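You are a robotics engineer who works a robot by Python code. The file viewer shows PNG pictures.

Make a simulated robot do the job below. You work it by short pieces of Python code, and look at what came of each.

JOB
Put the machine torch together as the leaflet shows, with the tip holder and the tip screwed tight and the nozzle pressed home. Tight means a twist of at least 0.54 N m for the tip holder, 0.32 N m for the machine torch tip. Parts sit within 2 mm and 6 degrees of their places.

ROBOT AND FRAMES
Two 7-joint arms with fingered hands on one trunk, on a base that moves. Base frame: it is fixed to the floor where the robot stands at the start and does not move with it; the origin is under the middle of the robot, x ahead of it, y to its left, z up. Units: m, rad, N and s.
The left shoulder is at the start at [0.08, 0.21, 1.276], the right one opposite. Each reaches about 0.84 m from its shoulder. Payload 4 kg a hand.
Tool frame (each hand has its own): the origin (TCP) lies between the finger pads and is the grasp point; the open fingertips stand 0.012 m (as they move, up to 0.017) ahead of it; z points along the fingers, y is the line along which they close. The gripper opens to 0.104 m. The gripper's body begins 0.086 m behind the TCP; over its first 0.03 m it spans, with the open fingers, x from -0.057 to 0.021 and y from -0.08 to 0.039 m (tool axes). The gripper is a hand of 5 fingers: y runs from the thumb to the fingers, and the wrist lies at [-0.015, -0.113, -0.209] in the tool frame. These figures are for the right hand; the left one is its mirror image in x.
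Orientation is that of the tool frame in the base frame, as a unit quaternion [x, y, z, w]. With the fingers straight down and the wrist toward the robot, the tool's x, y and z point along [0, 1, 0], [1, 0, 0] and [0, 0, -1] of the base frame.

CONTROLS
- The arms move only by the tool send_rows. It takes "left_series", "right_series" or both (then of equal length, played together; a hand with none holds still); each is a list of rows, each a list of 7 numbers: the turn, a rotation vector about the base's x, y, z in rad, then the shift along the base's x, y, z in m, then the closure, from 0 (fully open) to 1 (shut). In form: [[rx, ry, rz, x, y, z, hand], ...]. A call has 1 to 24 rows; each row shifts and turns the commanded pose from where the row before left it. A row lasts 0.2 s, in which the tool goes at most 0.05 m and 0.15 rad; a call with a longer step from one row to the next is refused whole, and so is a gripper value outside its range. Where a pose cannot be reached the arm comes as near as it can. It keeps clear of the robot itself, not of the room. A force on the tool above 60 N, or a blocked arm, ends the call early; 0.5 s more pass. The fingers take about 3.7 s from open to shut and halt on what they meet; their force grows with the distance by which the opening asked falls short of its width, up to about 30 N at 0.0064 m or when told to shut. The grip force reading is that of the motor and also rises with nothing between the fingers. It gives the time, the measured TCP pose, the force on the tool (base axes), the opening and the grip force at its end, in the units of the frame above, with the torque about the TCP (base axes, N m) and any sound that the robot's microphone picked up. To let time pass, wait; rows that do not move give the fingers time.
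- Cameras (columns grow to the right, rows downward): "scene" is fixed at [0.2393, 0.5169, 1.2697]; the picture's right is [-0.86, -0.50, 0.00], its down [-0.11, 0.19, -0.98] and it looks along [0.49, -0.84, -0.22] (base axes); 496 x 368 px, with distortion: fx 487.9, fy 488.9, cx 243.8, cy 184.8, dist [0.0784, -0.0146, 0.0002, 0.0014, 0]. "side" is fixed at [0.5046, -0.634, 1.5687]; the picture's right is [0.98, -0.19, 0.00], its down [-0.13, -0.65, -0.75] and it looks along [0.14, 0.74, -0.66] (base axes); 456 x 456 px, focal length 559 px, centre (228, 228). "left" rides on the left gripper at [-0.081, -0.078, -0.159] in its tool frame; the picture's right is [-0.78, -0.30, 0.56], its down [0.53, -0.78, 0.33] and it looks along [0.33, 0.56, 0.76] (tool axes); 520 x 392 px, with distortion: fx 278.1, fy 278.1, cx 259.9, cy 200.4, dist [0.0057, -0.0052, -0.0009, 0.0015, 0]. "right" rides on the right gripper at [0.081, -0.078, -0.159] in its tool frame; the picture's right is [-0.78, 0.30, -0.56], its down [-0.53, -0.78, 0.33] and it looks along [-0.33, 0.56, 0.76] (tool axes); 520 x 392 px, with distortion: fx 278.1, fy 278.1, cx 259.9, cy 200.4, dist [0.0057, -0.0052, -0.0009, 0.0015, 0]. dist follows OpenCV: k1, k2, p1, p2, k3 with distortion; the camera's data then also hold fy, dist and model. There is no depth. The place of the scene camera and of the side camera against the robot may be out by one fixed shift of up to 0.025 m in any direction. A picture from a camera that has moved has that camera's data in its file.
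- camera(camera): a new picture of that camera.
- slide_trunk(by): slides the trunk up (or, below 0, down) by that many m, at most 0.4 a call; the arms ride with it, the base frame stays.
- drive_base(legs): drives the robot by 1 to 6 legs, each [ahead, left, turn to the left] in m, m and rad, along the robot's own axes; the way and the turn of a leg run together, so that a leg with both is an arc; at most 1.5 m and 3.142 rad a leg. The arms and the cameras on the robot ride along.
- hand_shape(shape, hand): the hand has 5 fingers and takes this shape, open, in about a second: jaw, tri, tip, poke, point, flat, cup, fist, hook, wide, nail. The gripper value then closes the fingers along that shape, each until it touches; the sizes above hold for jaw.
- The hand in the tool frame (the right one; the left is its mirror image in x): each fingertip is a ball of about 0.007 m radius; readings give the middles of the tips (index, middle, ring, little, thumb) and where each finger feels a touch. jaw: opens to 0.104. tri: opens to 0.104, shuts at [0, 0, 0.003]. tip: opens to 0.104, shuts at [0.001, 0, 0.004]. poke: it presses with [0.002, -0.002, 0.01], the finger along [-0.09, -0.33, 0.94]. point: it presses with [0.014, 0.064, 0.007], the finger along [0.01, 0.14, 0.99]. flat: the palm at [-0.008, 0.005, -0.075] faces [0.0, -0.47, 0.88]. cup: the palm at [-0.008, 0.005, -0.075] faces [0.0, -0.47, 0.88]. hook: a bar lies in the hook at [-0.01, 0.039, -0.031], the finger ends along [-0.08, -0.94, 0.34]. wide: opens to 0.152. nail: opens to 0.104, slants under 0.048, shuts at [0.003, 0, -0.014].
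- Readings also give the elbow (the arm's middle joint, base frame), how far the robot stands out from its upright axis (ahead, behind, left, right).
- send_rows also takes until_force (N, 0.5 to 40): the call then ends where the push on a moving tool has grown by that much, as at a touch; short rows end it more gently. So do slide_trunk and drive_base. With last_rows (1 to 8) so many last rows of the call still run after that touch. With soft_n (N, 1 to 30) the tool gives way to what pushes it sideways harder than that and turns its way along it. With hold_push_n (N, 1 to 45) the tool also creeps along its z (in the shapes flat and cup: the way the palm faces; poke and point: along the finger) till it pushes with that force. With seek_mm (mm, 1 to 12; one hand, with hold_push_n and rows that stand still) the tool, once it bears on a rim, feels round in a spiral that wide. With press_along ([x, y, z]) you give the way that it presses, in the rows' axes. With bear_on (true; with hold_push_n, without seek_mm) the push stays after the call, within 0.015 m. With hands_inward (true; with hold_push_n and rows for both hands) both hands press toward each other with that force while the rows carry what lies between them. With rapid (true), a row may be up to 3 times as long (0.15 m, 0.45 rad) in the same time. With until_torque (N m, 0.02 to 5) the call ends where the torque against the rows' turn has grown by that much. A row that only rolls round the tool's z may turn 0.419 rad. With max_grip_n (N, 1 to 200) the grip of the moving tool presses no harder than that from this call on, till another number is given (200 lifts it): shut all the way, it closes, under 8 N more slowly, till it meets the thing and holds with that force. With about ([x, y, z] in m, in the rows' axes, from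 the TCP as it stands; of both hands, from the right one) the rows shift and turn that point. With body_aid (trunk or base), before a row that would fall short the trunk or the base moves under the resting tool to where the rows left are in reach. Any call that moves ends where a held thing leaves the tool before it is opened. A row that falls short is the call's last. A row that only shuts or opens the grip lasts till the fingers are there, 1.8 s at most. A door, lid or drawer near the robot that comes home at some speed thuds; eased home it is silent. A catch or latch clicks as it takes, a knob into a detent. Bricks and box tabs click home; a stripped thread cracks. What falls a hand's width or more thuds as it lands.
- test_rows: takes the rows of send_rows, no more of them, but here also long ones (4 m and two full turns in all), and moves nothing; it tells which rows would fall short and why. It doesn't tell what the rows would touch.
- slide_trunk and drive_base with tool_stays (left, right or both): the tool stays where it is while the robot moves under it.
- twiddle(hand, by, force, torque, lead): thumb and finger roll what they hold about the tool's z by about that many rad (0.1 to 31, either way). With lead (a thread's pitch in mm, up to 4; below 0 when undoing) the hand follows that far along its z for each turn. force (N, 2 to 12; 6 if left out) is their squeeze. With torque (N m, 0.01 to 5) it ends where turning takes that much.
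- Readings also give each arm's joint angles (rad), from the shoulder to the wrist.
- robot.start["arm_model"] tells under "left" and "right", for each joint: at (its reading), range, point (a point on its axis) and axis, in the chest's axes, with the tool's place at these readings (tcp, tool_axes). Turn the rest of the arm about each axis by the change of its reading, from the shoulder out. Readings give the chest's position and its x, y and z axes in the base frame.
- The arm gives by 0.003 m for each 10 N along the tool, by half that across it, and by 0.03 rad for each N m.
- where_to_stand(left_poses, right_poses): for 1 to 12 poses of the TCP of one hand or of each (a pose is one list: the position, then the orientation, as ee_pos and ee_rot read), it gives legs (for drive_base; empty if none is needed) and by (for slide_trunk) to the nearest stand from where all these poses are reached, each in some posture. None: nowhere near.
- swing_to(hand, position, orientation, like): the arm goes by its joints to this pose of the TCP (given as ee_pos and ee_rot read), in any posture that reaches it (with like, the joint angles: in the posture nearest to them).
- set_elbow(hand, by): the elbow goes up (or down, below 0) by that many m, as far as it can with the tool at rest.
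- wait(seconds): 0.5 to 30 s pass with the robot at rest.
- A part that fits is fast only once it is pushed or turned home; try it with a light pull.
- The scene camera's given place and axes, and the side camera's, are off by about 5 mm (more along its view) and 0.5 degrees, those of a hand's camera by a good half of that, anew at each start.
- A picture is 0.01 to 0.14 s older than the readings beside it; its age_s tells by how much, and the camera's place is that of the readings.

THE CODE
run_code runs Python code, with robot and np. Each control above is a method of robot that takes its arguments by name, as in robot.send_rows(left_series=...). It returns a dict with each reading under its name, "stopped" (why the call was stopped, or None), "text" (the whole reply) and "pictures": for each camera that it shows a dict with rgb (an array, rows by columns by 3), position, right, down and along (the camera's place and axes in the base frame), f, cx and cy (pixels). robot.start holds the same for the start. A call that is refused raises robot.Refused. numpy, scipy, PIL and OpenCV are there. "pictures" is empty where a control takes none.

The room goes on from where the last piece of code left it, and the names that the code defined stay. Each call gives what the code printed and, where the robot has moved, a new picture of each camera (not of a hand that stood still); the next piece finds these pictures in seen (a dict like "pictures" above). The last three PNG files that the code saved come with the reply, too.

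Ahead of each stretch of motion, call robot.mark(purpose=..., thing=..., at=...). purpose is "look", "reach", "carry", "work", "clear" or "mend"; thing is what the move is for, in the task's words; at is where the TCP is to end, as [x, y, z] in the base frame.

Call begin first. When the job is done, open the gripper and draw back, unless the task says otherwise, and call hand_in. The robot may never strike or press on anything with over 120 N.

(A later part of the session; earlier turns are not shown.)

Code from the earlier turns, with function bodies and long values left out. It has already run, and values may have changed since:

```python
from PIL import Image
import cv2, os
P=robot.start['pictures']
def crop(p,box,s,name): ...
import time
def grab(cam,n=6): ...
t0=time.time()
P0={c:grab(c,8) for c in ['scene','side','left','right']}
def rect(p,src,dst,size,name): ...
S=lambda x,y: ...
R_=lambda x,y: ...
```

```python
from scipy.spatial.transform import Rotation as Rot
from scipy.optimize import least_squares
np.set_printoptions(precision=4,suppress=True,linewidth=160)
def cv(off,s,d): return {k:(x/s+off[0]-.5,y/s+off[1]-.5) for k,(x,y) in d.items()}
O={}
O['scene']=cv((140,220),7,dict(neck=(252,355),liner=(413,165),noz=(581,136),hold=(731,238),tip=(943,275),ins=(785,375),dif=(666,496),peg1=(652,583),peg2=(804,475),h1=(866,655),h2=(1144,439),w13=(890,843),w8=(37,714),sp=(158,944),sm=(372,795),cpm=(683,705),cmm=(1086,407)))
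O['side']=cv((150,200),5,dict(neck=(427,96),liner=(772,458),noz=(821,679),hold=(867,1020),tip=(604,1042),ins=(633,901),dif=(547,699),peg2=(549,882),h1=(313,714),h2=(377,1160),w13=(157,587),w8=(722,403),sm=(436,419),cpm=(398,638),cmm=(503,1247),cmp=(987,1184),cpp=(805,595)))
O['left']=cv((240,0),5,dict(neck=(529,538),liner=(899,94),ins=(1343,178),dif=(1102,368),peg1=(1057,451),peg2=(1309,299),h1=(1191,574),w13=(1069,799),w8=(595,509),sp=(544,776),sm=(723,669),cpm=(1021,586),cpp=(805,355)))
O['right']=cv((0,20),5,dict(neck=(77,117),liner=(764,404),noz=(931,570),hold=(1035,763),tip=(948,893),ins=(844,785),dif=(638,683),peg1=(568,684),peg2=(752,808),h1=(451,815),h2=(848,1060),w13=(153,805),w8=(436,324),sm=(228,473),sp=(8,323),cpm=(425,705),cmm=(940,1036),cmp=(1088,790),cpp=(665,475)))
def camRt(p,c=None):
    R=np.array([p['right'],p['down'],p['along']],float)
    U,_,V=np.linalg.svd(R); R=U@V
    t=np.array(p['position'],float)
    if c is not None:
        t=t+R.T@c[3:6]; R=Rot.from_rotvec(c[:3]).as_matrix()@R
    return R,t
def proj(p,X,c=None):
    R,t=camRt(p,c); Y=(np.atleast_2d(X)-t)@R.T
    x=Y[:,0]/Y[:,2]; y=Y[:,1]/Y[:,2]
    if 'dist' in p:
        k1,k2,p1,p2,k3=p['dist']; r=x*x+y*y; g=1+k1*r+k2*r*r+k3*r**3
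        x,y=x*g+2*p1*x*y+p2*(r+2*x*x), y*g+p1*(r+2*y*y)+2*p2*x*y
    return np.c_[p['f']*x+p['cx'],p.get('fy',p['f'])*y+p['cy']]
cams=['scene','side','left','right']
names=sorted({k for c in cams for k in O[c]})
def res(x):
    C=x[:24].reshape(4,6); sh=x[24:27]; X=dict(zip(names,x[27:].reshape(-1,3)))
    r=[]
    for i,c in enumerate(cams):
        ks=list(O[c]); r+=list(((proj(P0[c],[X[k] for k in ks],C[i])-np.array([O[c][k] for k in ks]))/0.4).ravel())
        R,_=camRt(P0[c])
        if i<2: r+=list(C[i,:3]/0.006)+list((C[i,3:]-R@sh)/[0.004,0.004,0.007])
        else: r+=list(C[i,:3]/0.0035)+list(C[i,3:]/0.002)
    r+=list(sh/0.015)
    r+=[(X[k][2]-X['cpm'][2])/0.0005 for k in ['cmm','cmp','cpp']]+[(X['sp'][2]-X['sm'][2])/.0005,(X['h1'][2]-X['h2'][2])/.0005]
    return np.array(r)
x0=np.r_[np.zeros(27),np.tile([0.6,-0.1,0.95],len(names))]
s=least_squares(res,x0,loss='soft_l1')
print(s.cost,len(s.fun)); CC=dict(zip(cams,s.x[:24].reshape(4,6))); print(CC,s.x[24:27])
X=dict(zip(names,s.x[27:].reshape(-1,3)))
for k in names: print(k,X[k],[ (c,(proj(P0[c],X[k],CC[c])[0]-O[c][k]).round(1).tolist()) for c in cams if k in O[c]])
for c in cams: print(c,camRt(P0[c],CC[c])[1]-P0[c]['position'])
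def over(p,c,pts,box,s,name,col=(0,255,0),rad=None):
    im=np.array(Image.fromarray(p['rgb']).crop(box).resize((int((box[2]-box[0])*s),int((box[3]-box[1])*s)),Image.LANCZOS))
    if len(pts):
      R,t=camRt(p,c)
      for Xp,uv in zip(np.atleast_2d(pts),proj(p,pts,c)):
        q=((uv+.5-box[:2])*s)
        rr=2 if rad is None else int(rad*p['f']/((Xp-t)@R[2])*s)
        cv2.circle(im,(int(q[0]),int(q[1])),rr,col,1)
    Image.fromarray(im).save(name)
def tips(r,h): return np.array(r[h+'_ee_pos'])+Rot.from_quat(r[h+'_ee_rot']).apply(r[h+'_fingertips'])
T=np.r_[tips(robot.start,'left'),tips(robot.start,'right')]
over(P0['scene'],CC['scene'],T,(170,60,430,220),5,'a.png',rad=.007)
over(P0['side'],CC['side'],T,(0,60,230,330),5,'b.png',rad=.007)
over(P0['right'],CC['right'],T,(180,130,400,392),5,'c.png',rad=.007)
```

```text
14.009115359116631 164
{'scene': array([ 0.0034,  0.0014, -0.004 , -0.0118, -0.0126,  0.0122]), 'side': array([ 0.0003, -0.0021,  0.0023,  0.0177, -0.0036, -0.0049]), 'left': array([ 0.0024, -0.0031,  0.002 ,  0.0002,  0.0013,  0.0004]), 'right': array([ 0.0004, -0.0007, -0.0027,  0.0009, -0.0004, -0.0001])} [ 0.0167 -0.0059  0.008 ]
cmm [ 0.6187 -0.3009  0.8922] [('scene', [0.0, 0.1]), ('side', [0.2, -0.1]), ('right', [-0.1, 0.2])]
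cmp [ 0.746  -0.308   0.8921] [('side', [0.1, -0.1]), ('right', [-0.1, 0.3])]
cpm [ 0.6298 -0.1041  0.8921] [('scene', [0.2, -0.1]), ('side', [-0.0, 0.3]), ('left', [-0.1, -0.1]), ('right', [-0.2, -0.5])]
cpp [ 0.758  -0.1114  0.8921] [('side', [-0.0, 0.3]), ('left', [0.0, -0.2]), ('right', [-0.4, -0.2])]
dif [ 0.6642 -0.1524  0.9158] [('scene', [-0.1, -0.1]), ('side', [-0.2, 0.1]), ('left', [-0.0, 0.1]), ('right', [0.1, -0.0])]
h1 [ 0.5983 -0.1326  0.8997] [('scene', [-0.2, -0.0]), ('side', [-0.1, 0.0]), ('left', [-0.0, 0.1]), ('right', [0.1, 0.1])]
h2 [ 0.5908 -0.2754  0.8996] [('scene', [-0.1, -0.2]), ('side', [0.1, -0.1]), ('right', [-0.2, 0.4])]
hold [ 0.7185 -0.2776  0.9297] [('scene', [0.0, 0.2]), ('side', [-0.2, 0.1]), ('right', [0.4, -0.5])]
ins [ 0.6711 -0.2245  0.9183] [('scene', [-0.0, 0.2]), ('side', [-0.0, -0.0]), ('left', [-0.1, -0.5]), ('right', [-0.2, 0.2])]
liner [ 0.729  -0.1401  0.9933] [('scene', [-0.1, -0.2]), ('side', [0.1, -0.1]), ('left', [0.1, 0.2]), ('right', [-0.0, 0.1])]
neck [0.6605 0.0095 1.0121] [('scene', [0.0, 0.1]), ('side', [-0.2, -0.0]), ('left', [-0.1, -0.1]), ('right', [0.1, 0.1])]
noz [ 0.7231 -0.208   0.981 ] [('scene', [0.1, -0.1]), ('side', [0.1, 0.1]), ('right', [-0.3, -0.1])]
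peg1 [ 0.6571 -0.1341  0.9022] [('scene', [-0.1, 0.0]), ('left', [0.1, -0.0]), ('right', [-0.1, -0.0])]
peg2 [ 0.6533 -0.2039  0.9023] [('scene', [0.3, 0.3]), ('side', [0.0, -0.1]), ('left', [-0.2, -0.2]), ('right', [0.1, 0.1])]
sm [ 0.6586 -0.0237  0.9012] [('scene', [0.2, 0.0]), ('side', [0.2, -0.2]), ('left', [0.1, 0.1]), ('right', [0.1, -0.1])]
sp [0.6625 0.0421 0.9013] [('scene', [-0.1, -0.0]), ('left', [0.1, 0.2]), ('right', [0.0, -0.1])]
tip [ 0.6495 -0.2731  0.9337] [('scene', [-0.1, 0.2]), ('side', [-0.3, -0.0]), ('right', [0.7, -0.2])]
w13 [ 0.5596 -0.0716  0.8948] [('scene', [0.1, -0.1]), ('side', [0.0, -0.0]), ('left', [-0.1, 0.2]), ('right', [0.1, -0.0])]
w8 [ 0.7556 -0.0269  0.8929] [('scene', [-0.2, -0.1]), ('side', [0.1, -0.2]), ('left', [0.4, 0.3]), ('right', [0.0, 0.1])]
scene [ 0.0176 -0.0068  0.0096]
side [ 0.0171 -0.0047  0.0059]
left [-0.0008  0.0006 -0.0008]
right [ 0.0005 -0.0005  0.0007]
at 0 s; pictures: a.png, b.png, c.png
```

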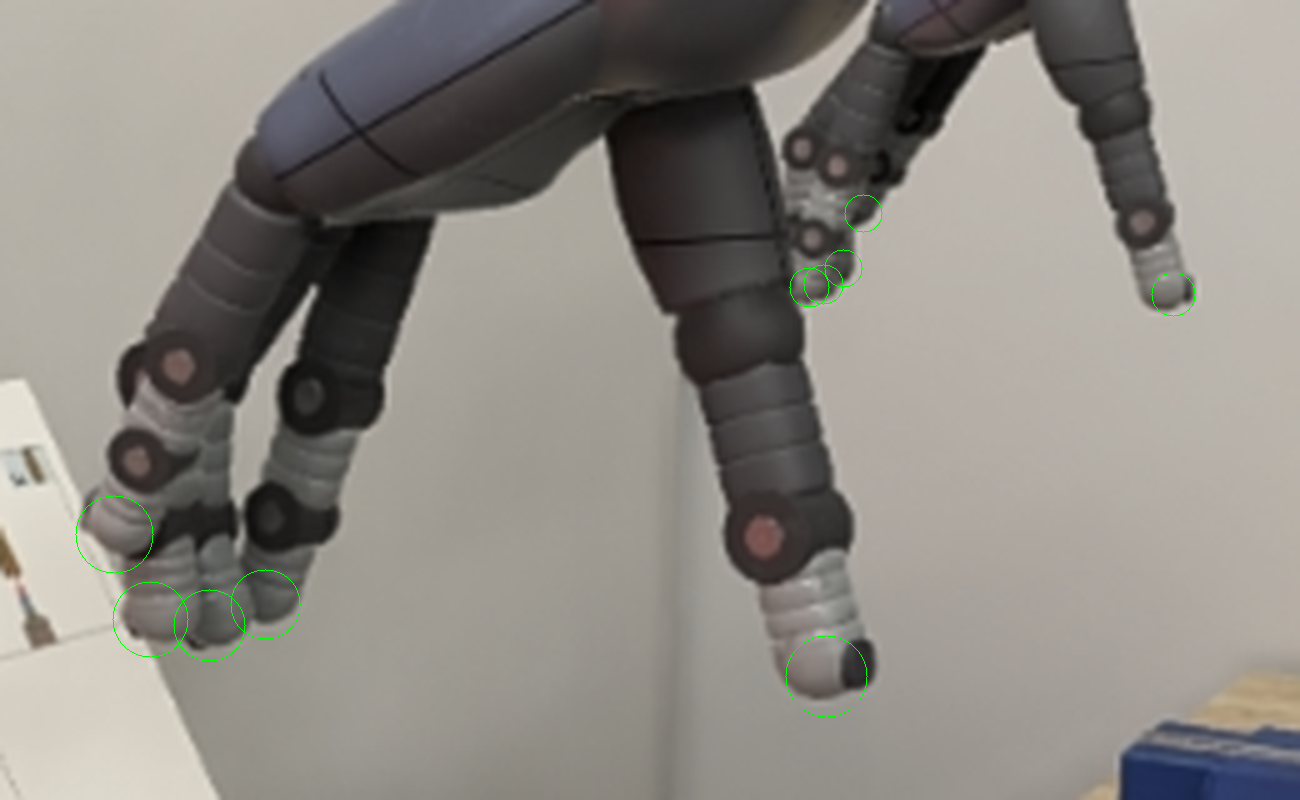

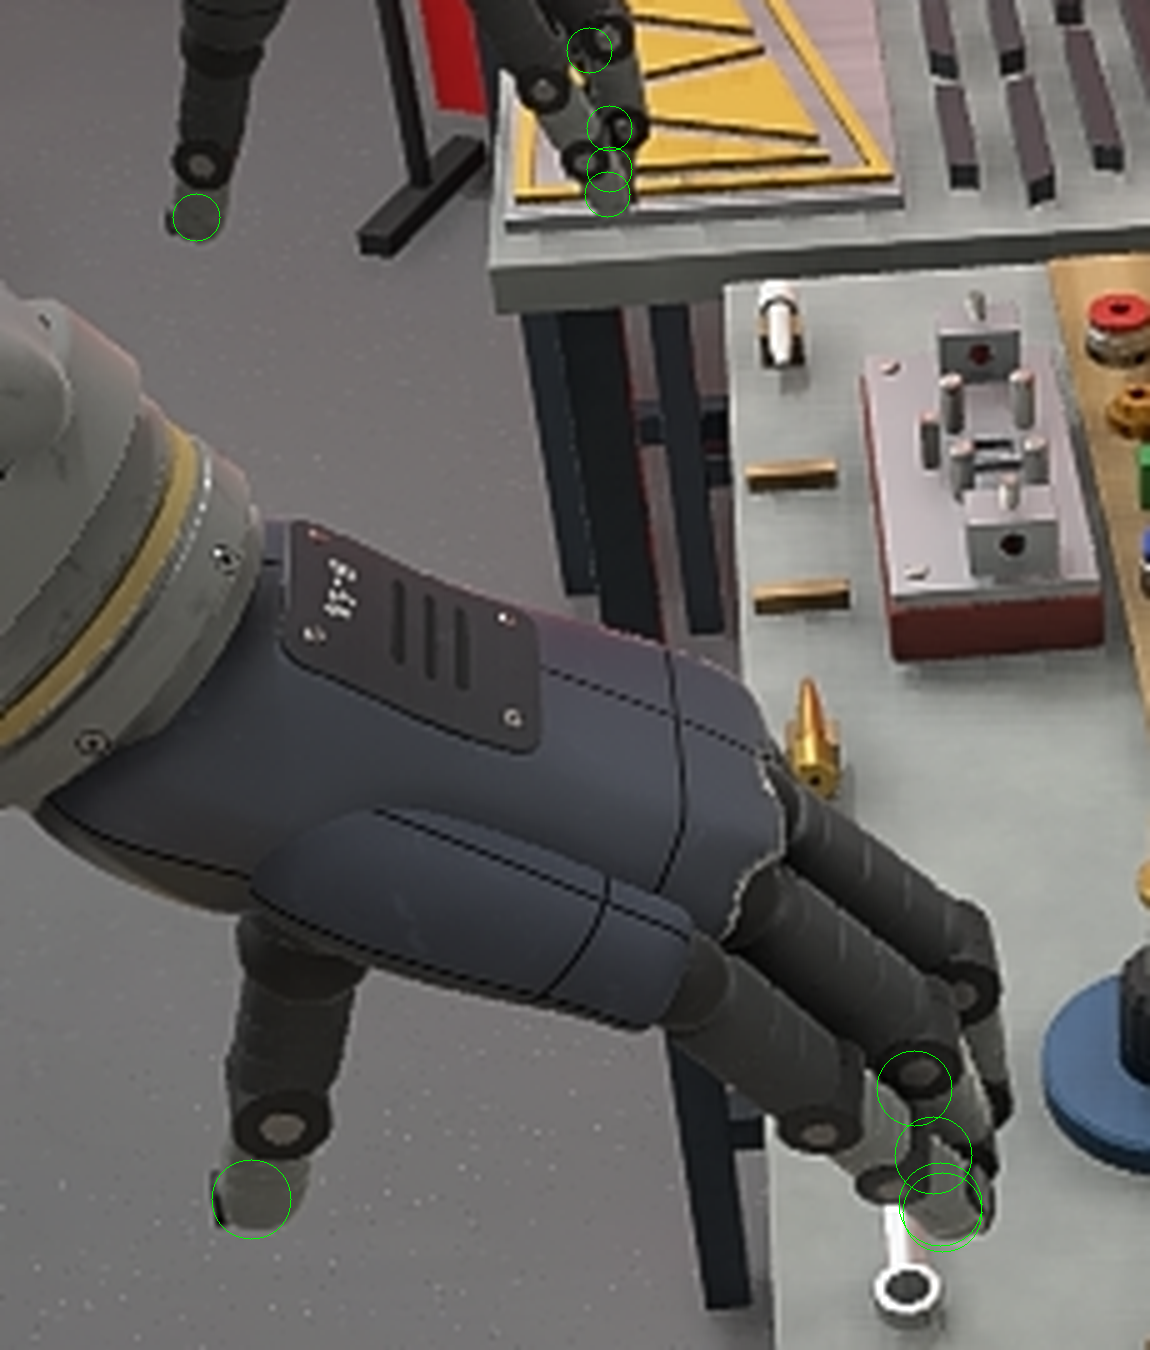

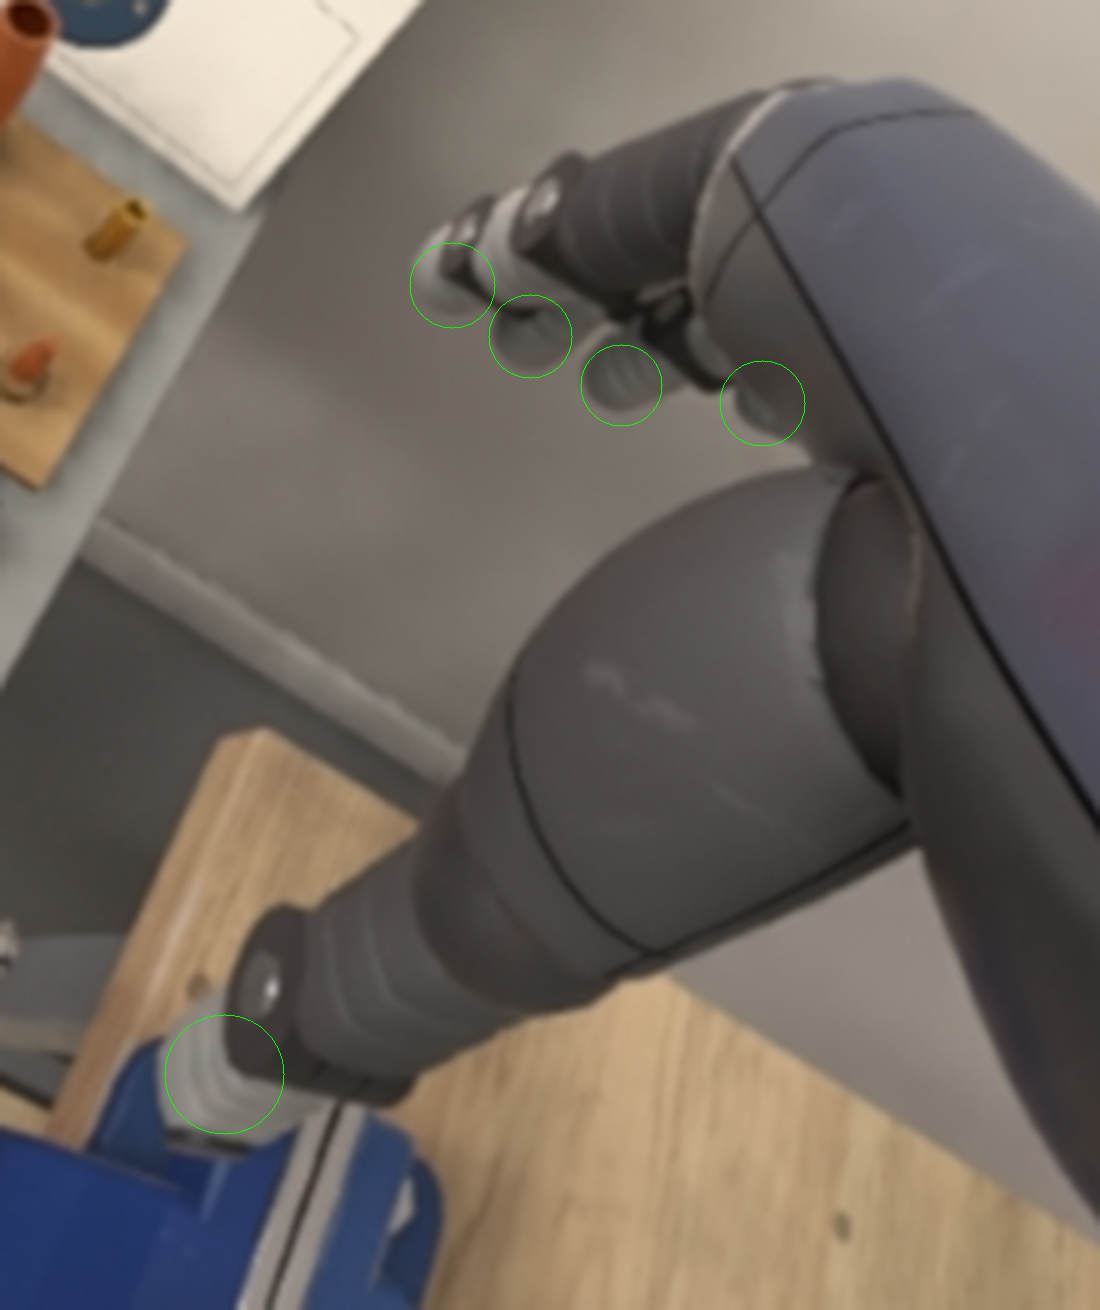

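```python
robot.mark(purpose='reach',thing='liner',at=[0.729,-0.140,0.997])
r=robot.hand_shape(shape='tip',hand='right'); print(r['text'])
P1={c:grab(c,4) for c in ['scene','side','right']}
T=tips(r,'right')
over(P1['scene'],CC['scene'],T,(300,0,450,140),7,'a.png',rad=.007)
over(P1['side'],CC['side'],T,(0,120,230,330),5,'b.png',rad=.007)
over(P1['right'],CC['right'],T,(180,130,400,392),5,'c.png',rad=.007)
```

```text
t: 0.9
left_ee_pos: [0.4534, 0.124, 1.1803]
left_ee_rot: [0.708, 0.707, 0.0, -0.002]
left_ft_force: [0.0, -0.5, -0.2]
left_torque: [-0.01, 0.0, 0.0]
left_finger_gap: 0.1036
left_finger_force: 0.0
left_shape: jaw
left_fingertips: [[-0.0063, 0.0573, 0.0032], [0.0109, 0.0587, 0.0041], [0.0283, 0.0601, -0.0003], [0.0425, 0.0571, -0.0187], [-0.0006, -0.0595, 0.0024]]
left_joint angles: [-0.881, 1.168, 0.675, 2.005, -0.937, -2.014, -0.515]
left_elbow: [0.2427, -0.0034, 1.1458]
right_ee_pos: [0.491, -0.2892, 1.2085]
right_ee_rot: [0.707, 0.707, 0.0, -0.001]
right_ft_force: [-0.5, -0.4, 0.4]
right_torque: [0.02, 0.01, 0.0]
right_finger_gap: 0.1031
right_finger_force: 0.0
right_shape: tip
right_fingertips: [[0.001, 0.0581, 0.0027], [-0.0087, -0.0031, -0.0433], [-0.0251, -0.0069, -0.0504], [-0.0369, -0.0094, -0.0565], [-0.0003, -0.0587, 0.002]]
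right_joint angles: [0.792, 1.232, -0.571, 1.806, 0.874, -2.018, 0.379]
right_elbow: [0.2678, -0.4177, 1.1593]
trunk travel left (down, up): [-0.651, 0.189]
robot x, y, heading: [-0.0027, -0.0013, -0.001]
stands out: [0.558, 0.27, 0.299, 0.49]
chest position: [0.003, -0.0023, 1.2756]
chest axes: [[1.0, 0.0, -0.0025], [0.0, 1.0, 0.0012], [0.0025, -0.0012, 1.0]]
at 1 s; pictures: scene, side, a.png, b.png, c.png
```

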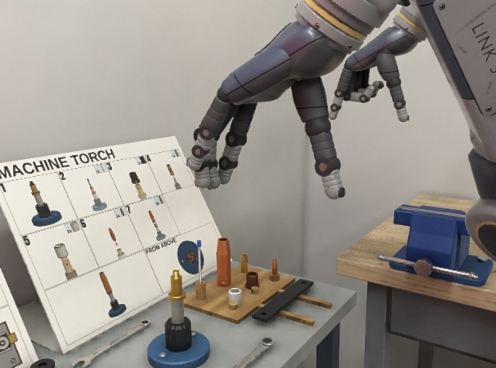

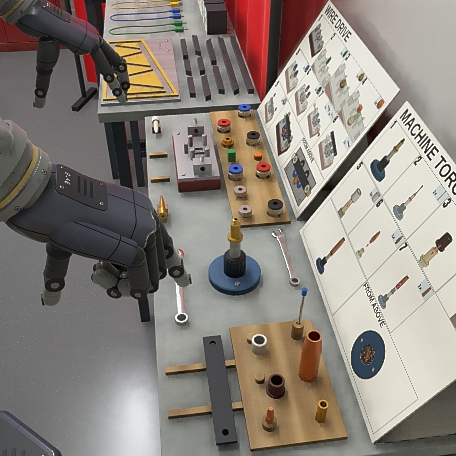

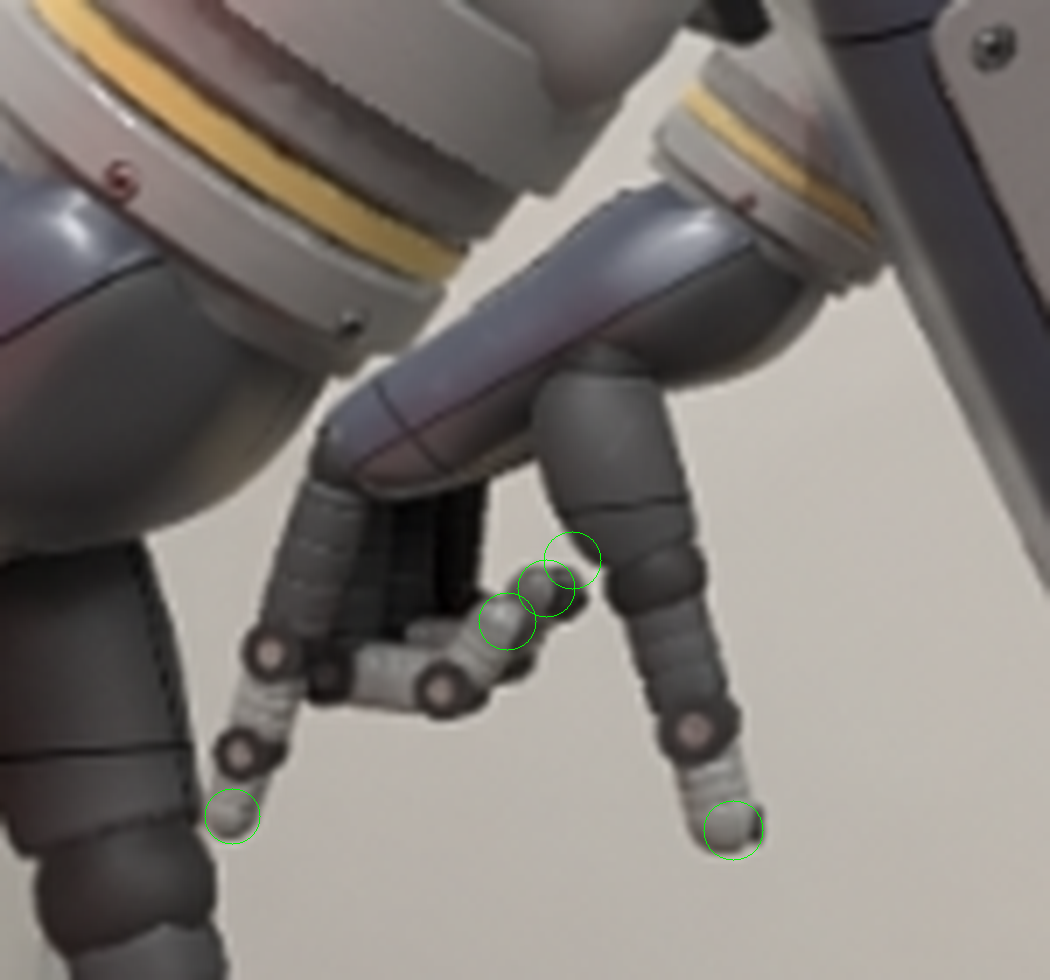

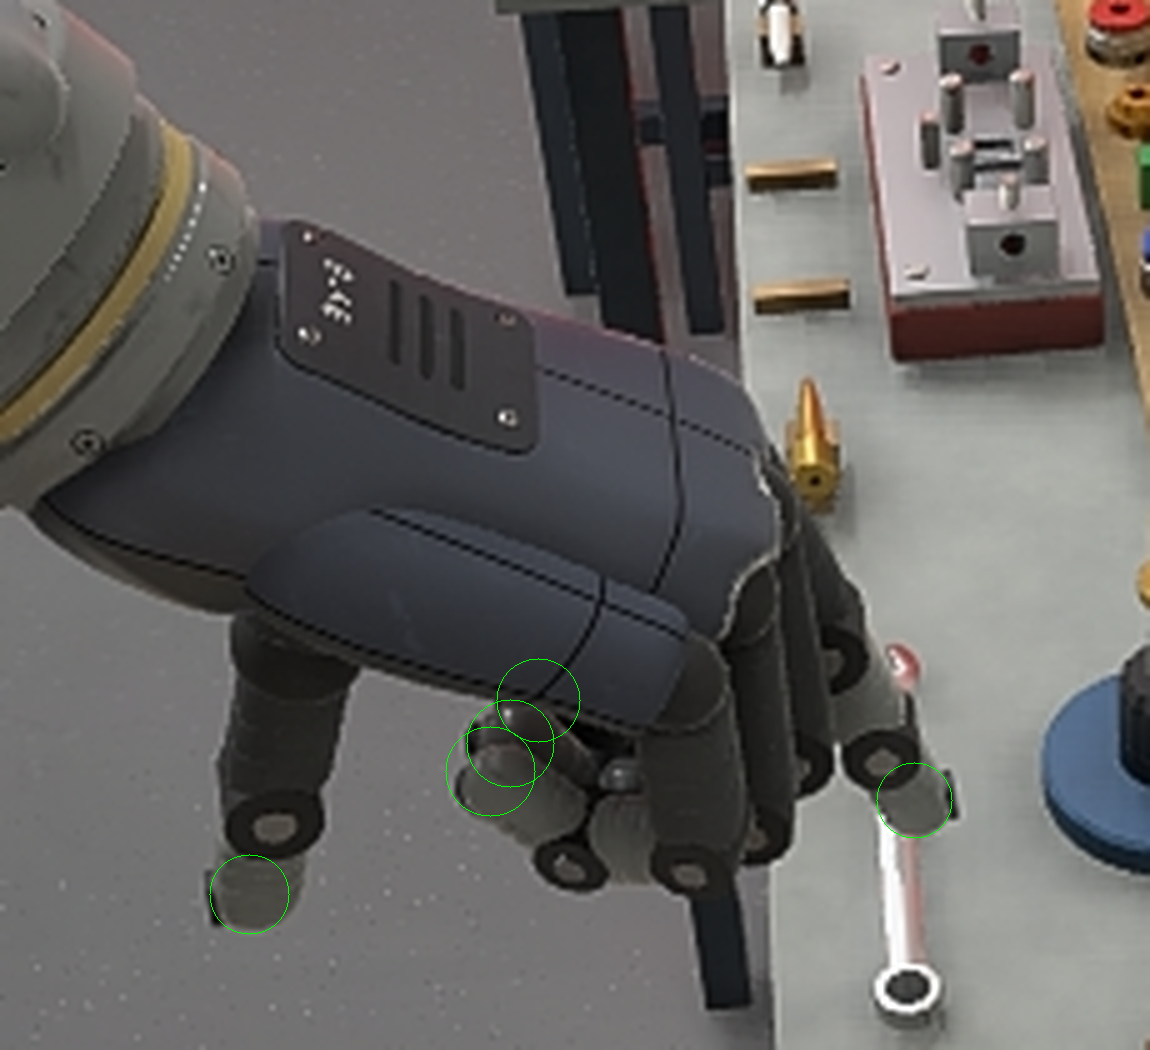

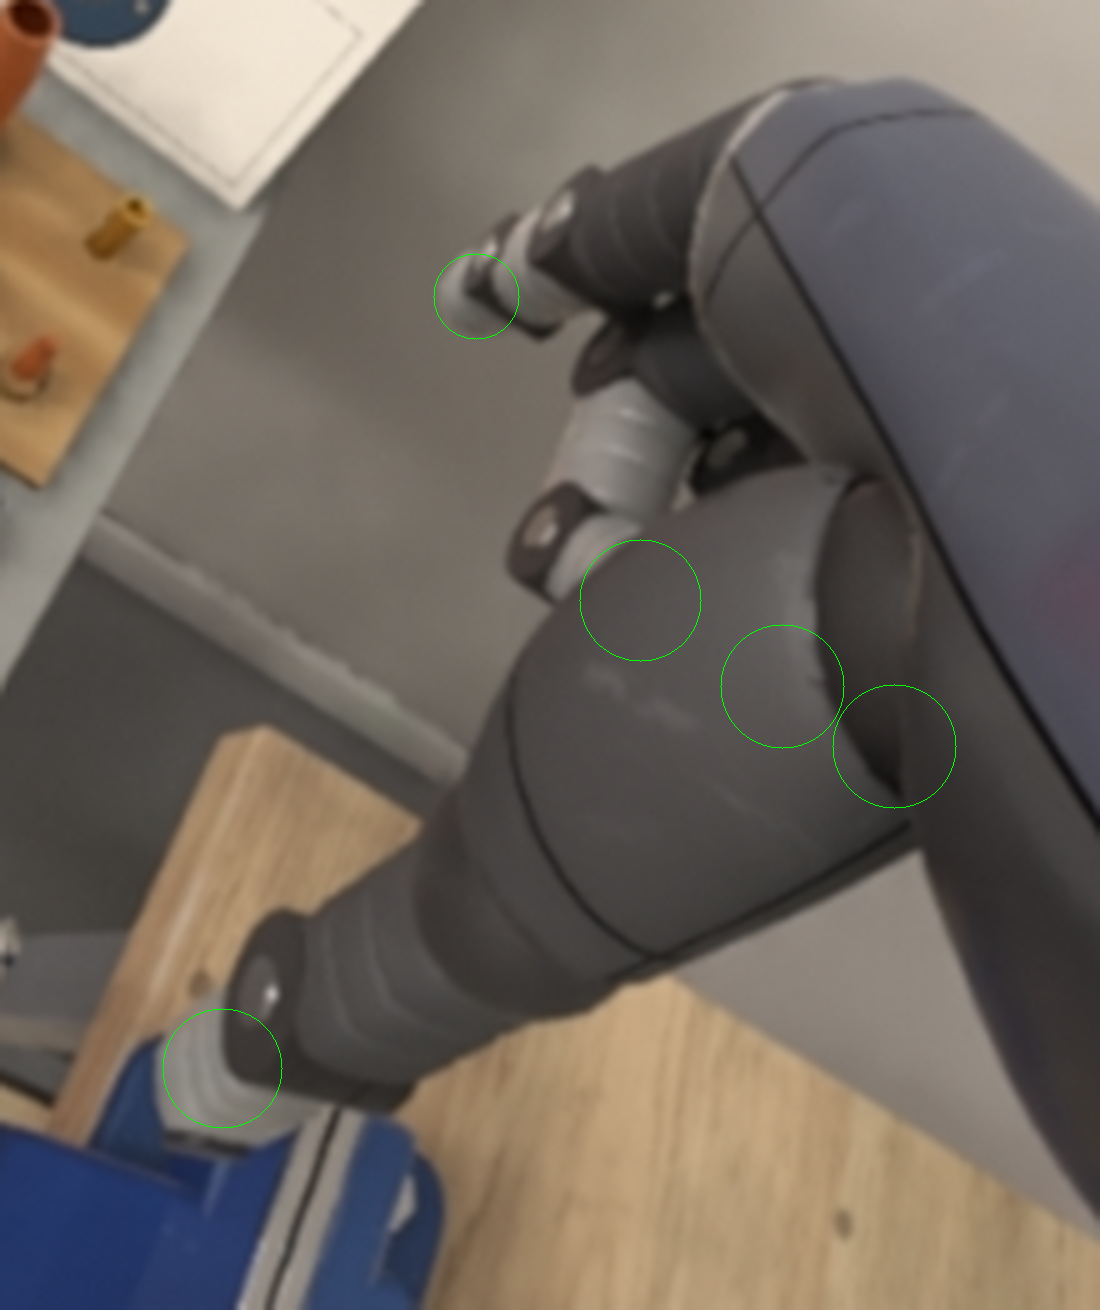

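```python
R0=Rot.from_matrix(np.array([[0,1,0],[1,0,0],[0,0,-1]]).T)
def ori(yaw): return Rot.from_euler('z',yaw,degrees=True)*R0
last=r
def pose(h='right',rr=None):
    rr=rr or last
    return np.array(rr[h+'_ee_pos']),Rot.from_quat(rr[h+'_ee_rot'])
cmd={h:list(pose(h)) for h in ['left','right']}; grip={'left':0.,'right':0.}
def g_of(gap): return float(np.clip(1-gap/0.104,0,1))
def plan(way,R=None,g=None,h='right',v=0.035,w=0.11,start=None,nmin=1,rnd=0.03):
    p0,Ra=start or cmd[h]
    pts=[np.array(p0)]+[np.array(x,float) for x in np.atleast_2d(way)]
    path=[pts[0]]
    for i in range(1,len(pts)-1):
        a,b,c=pts[i-1:i+2]; d1=np.linalg.norm(b-a); d2=np.linalg.norm(c-b)
        A=b+(a-b)/d1*min(rnd,d1/2); B=b+(c-b)/d2*min(rnd,d2/2)
        path+=[(1-t)**2*A+2*t*(1-t)*b+t*t*B for t in np.linspace(0,1,9)]
    path=np.array(path+[pts[-1]]); sL=np.r_[0,np.cumsum(np.linalg.norm(np.diff(path,axis=0),axis=1))]
    rv=np.zeros(3) if R is None else (R*Ra.inv()).as_rotvec()
    n=min(24,max(nmin,int(np.ceil(max(sL[-1]/v,np.linalg.norm(rv)/w)*1.3))))
    u=np.linspace(0,1,n+1); u=0.4*u+0.6*(3*u*u-2*u**3)
    Q=np.array([np.interp(u*sL[-1],sL,path[:,k]) for k in range(3)]).T
    g=grip[h] if g is None else g
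    return [list(map(float,np.r_[rv*(u[i+1]-u[i]),Q[i+1]-Q[i],g])) for i in range(n)],[pts[-1],Ra if R is None else R]
def show(rr=None,h='right'):
    rr=rr or last; p,R=pose(h,rr); e=(R*R0.inv()).as_euler('xyz',degrees=True)
    print('t',rr['t'],'pos',p,'rpy',e.round(2),'F',rr[h+'_ft_force'],'T',rr[h+'_torque'],'gap',rr[h+'_finger_gap'],'gf',rr[h+'_finger_force'],'stop',rr['stopped'])
    ft=rr[h+'_fingertips']; print('  idx',ft[0],'th',ft[4],'q',rr[h+'_joint angles'])
    for k in rr:
        if k not in robot.start: print('  ',k,rr[k])
def go(way,R=None,g=None,h='right',v=0.035,w=0.11,nmin=1,still=0,rnd=0.03,**kw):
    global last
    rows,end=plan(way,R,g,h,v,w,nmin=nmin,rnd=rnd)
    rows+=[[0]*6+[rows[-1][6]]]*min(still,24-len(rows))
    last=robot.send_rows(**{h+'_series':rows},**kw); grip[h]=rows[-1][6]
    cmd[h]=end if not(last['stopped'] or 'hold_push_n' in kw or 'soft_n' in kw) else list(pose(h))
    show(h=h); return last
print(type(r['right_ee_pos']),r['right_ee_rot'],P1['right']['right'].tolist())
rows,e=plan([[0.729,-0.140,1.03]],ori(30),g_of(0.03))
print(robot.test_rows(right_series=rows+[[0,0,0,0,0,-0.035,.7],[0,0,0,0,0,0.13,.7],[0,0,0,-0.069,0.15,0,.7],[0,0,0,0,0,-0.11,.7]])['text'])
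```

```text
<class 'list'> [0.707, 0.707, 0.0, -0.001] [0.2949, -0.7782, 0.5545]
every row is in reach
right fingertips at the last pose, as now bent (base frame): [[0.71, 0.04, 1.012], [0.661, 0.002, 1.058], [0.666, -0.014, 1.065], [0.67, -0.025, 1.071], [0.608, -0.018, 1.013]]
at 1 s; pictures: scene, side
```

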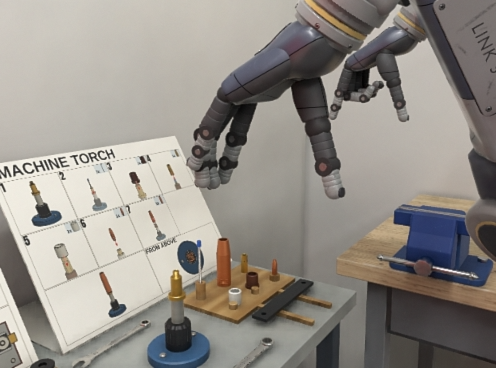

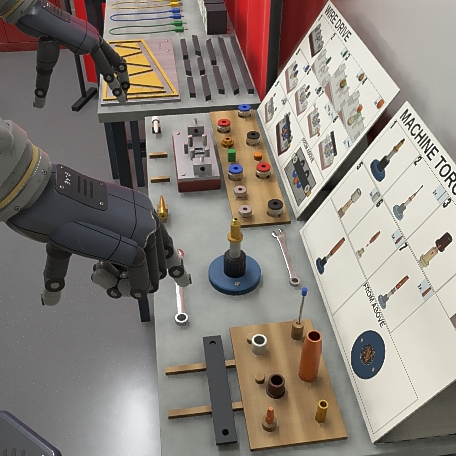

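```python
robot.mark(purpose='reach',thing='liner',at=[0.729,-0.140,0.997])
go([[0.725,-0.143,1.07],[0.729,-0.140,1.022]],ori(30),g_of(0.028),v=0.03)
def snap(cs=('scene','side','right','left'),n=5):
    d={c:grab(c,n) for c in cs}; d['r']=last; return d
P2=snap()
allX=np.array([X[k] for k in names])
over(P2['right'],CC['right'],np.r_[allX,tips(last,'right')],(0,0,520,392),3,'a.png')
over(P2['scene'],CC['scene'],tips(last,'right')[[0,4]],(150,180,270,300),9,'b.png',rad=.007)
over(P2['left'],CC['left'],tips(last,'right')[[0,4]],(330,0,520,140),7,'c.png',rad=.007)
print(last['text'])
```

```text
t 5.2 pos [ 0.7282 -0.1385  1.0213] rpy [ 0.17 -0.3  29.74] F [0.7, -0.7, 0.8] T [-0.02, 0.0, 0.0] gap 0.0289 gf 0.0 stop None
  idx [0.0004, 0.0212, 0.0037] th [0.0005, -0.0221, 0.0028] q [0.241, 1.264, -0.838, 0.661, 0.99, -1.098, -0.312]
   right joints allow a turn about the tool's z of [1.571, -0.349]
t: 5.2
left_ee_pos: [0.4534, 0.1244, 1.1802]
left_ee_rot: [0.708, 0.707, 0.0, -0.002]
left_ft_force: [0.5, 0.4, -0.5]
left_torque: [0.01, 0.01, 0.04]
left_finger_gap: 0.1036
left_finger_force: 0.1
left_shape: jaw
left_fingertips: [[-0.0063, 0.0573, 0.0032], [0.0109, 0.0587, 0.0041], [0.0283, 0.0601, -0.0003], [0.0425, 0.0571, -0.0187], [-0.0006, -0.0595, 0.0024]]
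left_joint angles: [-0.885, 1.166, 0.675, 2.009, -0.939, -2.016, -0.515]
left_elbow: [0.2378, -0.0087, 1.1425]
right_ee_pos: [0.7282, -0.1385, 1.0213]
right_ee_rot: [0.502, 0.865, 0.003, 0.0]
right_ft_force: [0.7, -0.7, 0.8]
right_torque: [-0.02, 0.0, 0.0]
right_finger_gap: 0.0289
right_finger_force: 0.0
right_shape: tip
right_fingertips: [[0.0004, 0.0212, 0.0037], [-0.0089, -0.0041, -0.047], [-0.0249, -0.0072, -0.0547], [-0.0366, -0.0079, -0.0621], [0.0005, -0.0221, 0.0028]]
right_joint angles: [0.241, 1.264, -0.838, 0.661, 0.99, -1.098, -0.312]
right_elbow: [0.3485, -0.2912, 1.1702]
right joints allow a turn about the tool's z of: [1.571, -0.349]
trunk travel left (down, up): [-0.651, 0.189]
robot x, y, heading: [-0.0027, -0.0013, -0.001]
stands out: [0.78, 0.27, 0.3, 0.364]
chest position: [0.0032, 0.0, 1.2763]
chest axes: [[1.0, 0.0, -0.0032], [0.0, 1.0, 0.0007], [0.0032, -0.0007, 1.0]]
at 5 s; pictures: scene, right, side, a.png, b.png, c.png
```

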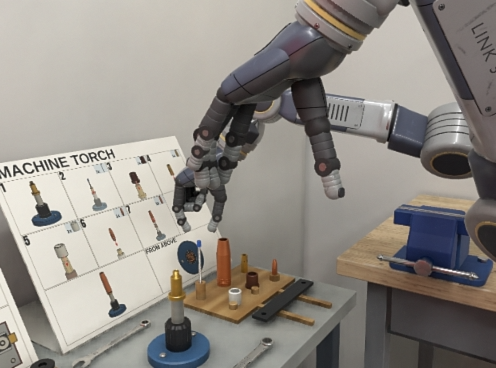

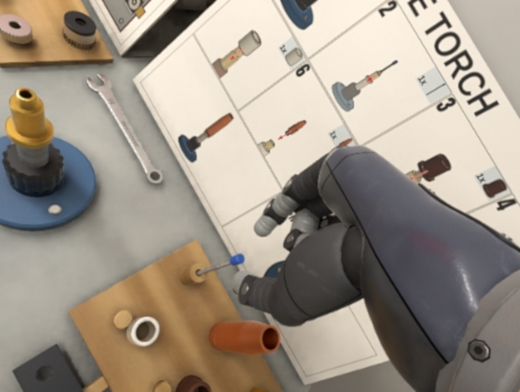

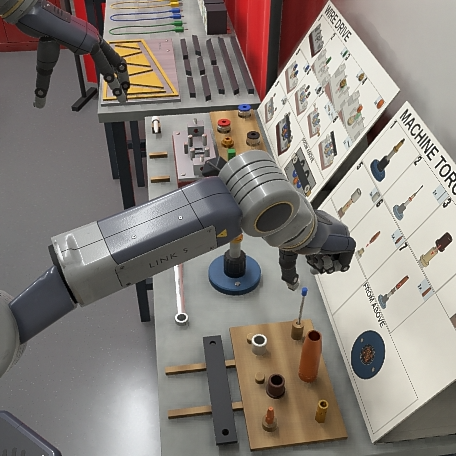

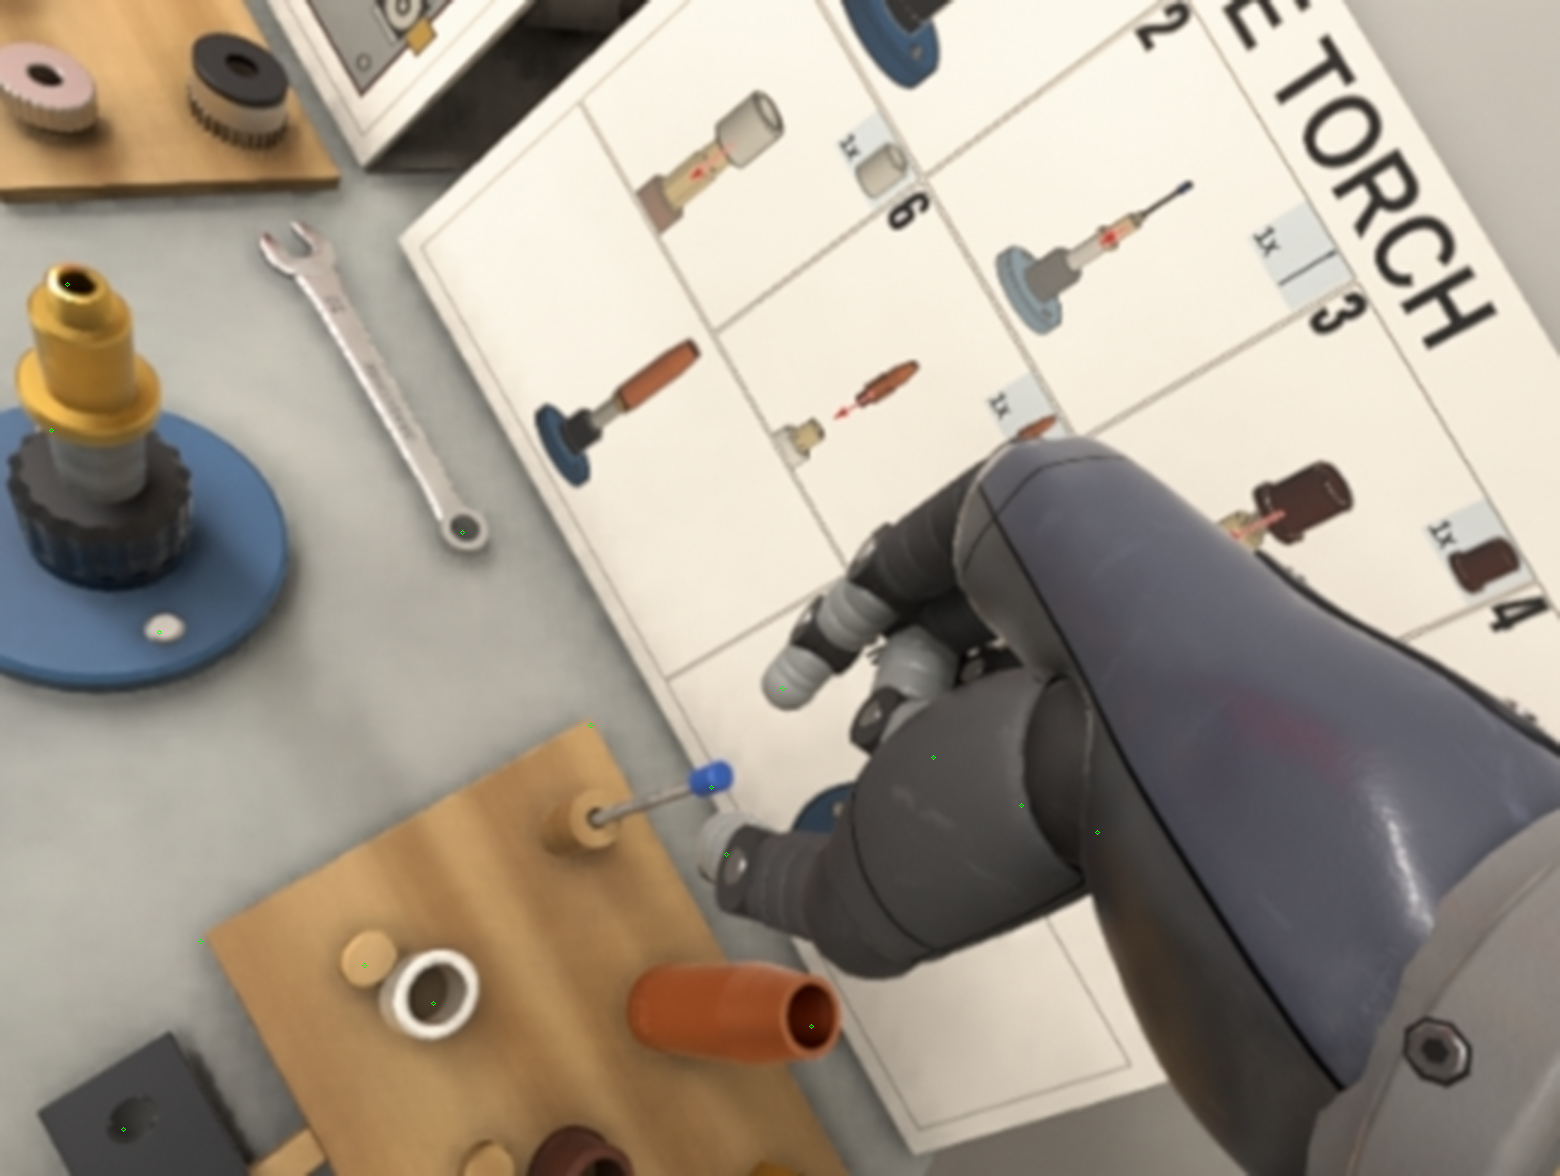

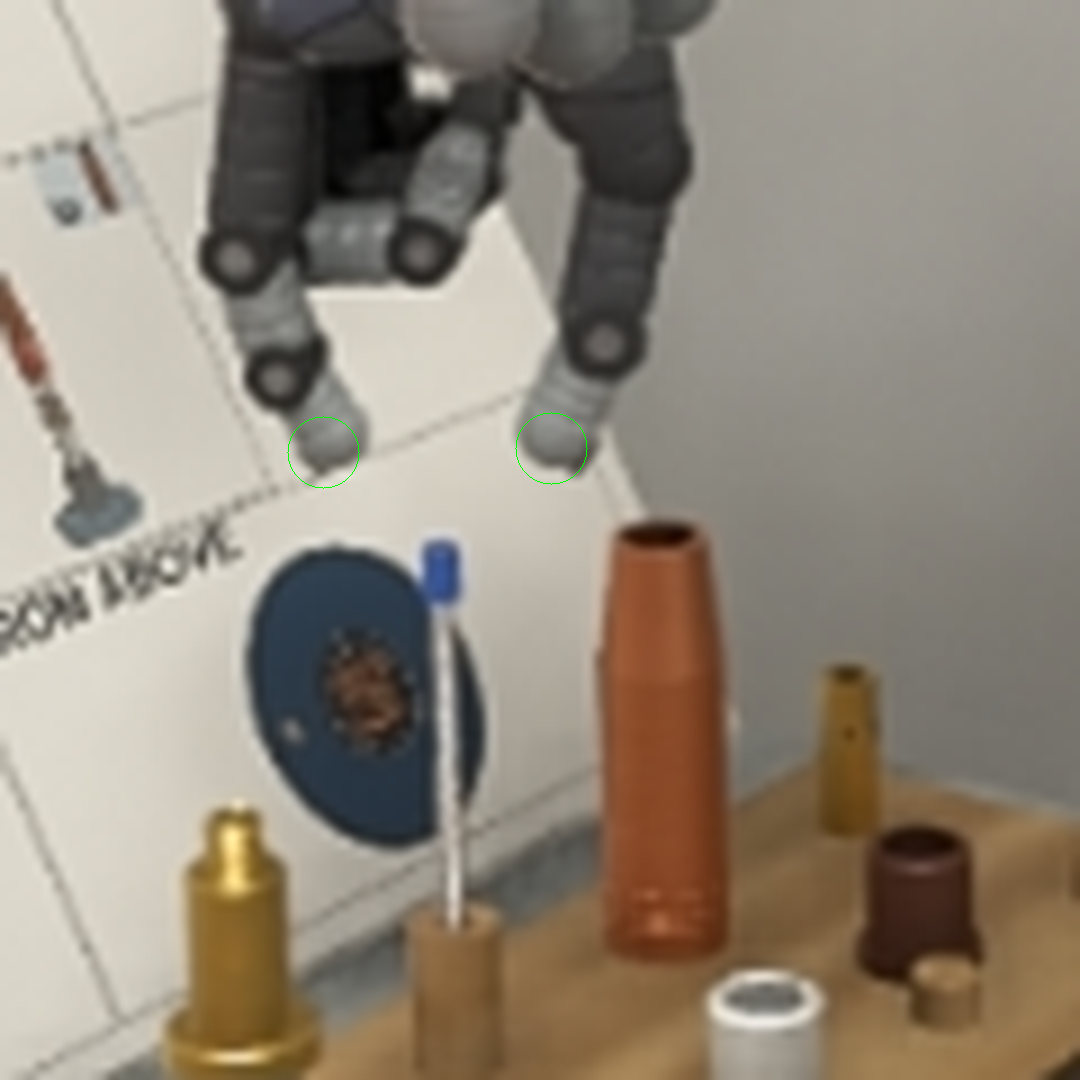

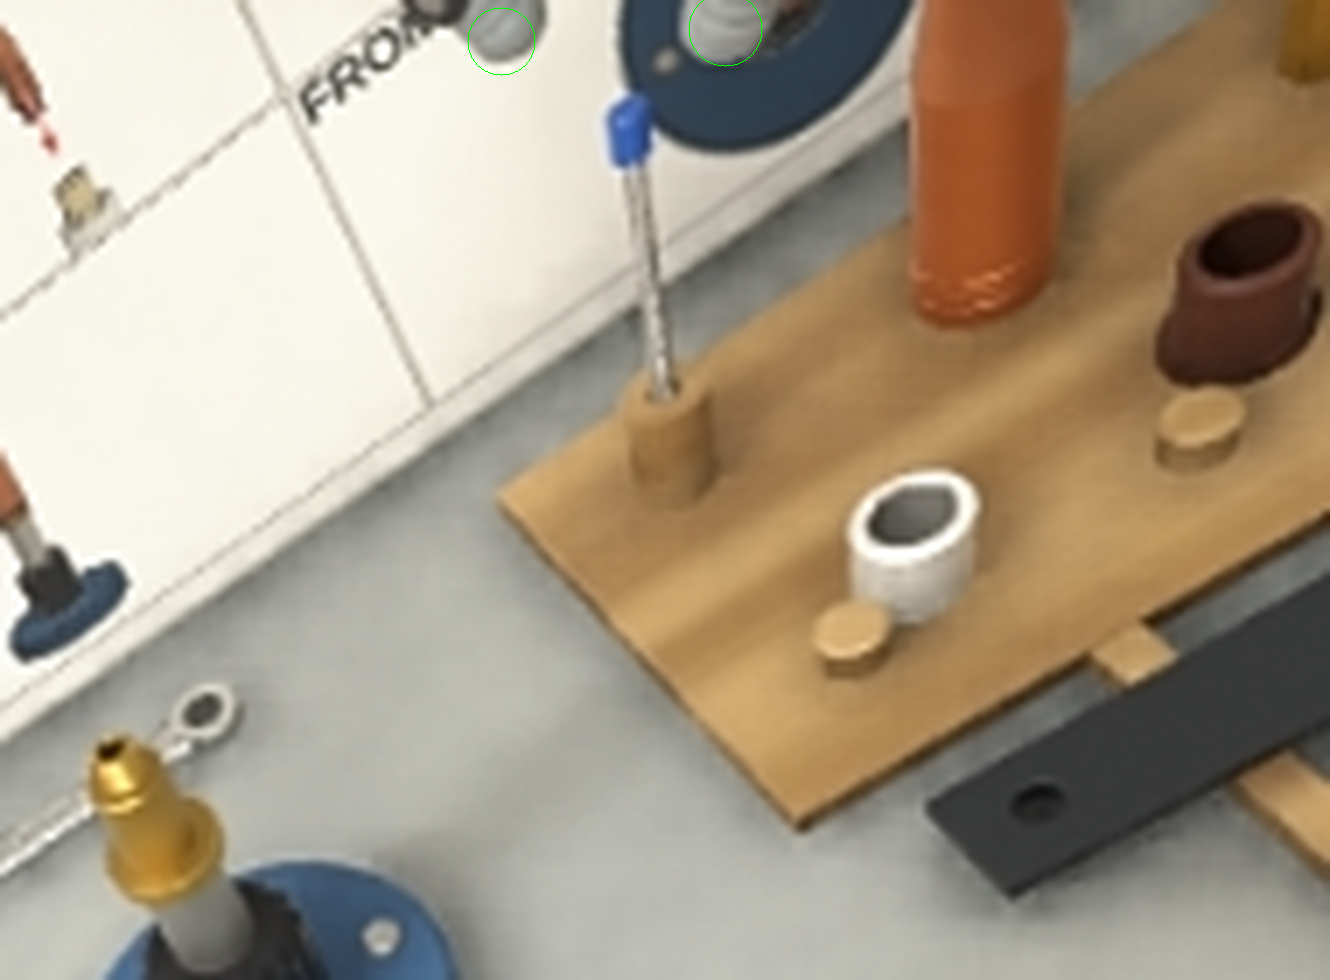

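```python
crop(P2['right'],(170,200,310,320),10,'a.png')
crop(P2['right'],(0,70,180,230),8,'b.png')
crop(P2['right'],(0,280,300,392),5,'c.png')
```

```text
at 5 s; pictures: a.png, b.png, c.png
```

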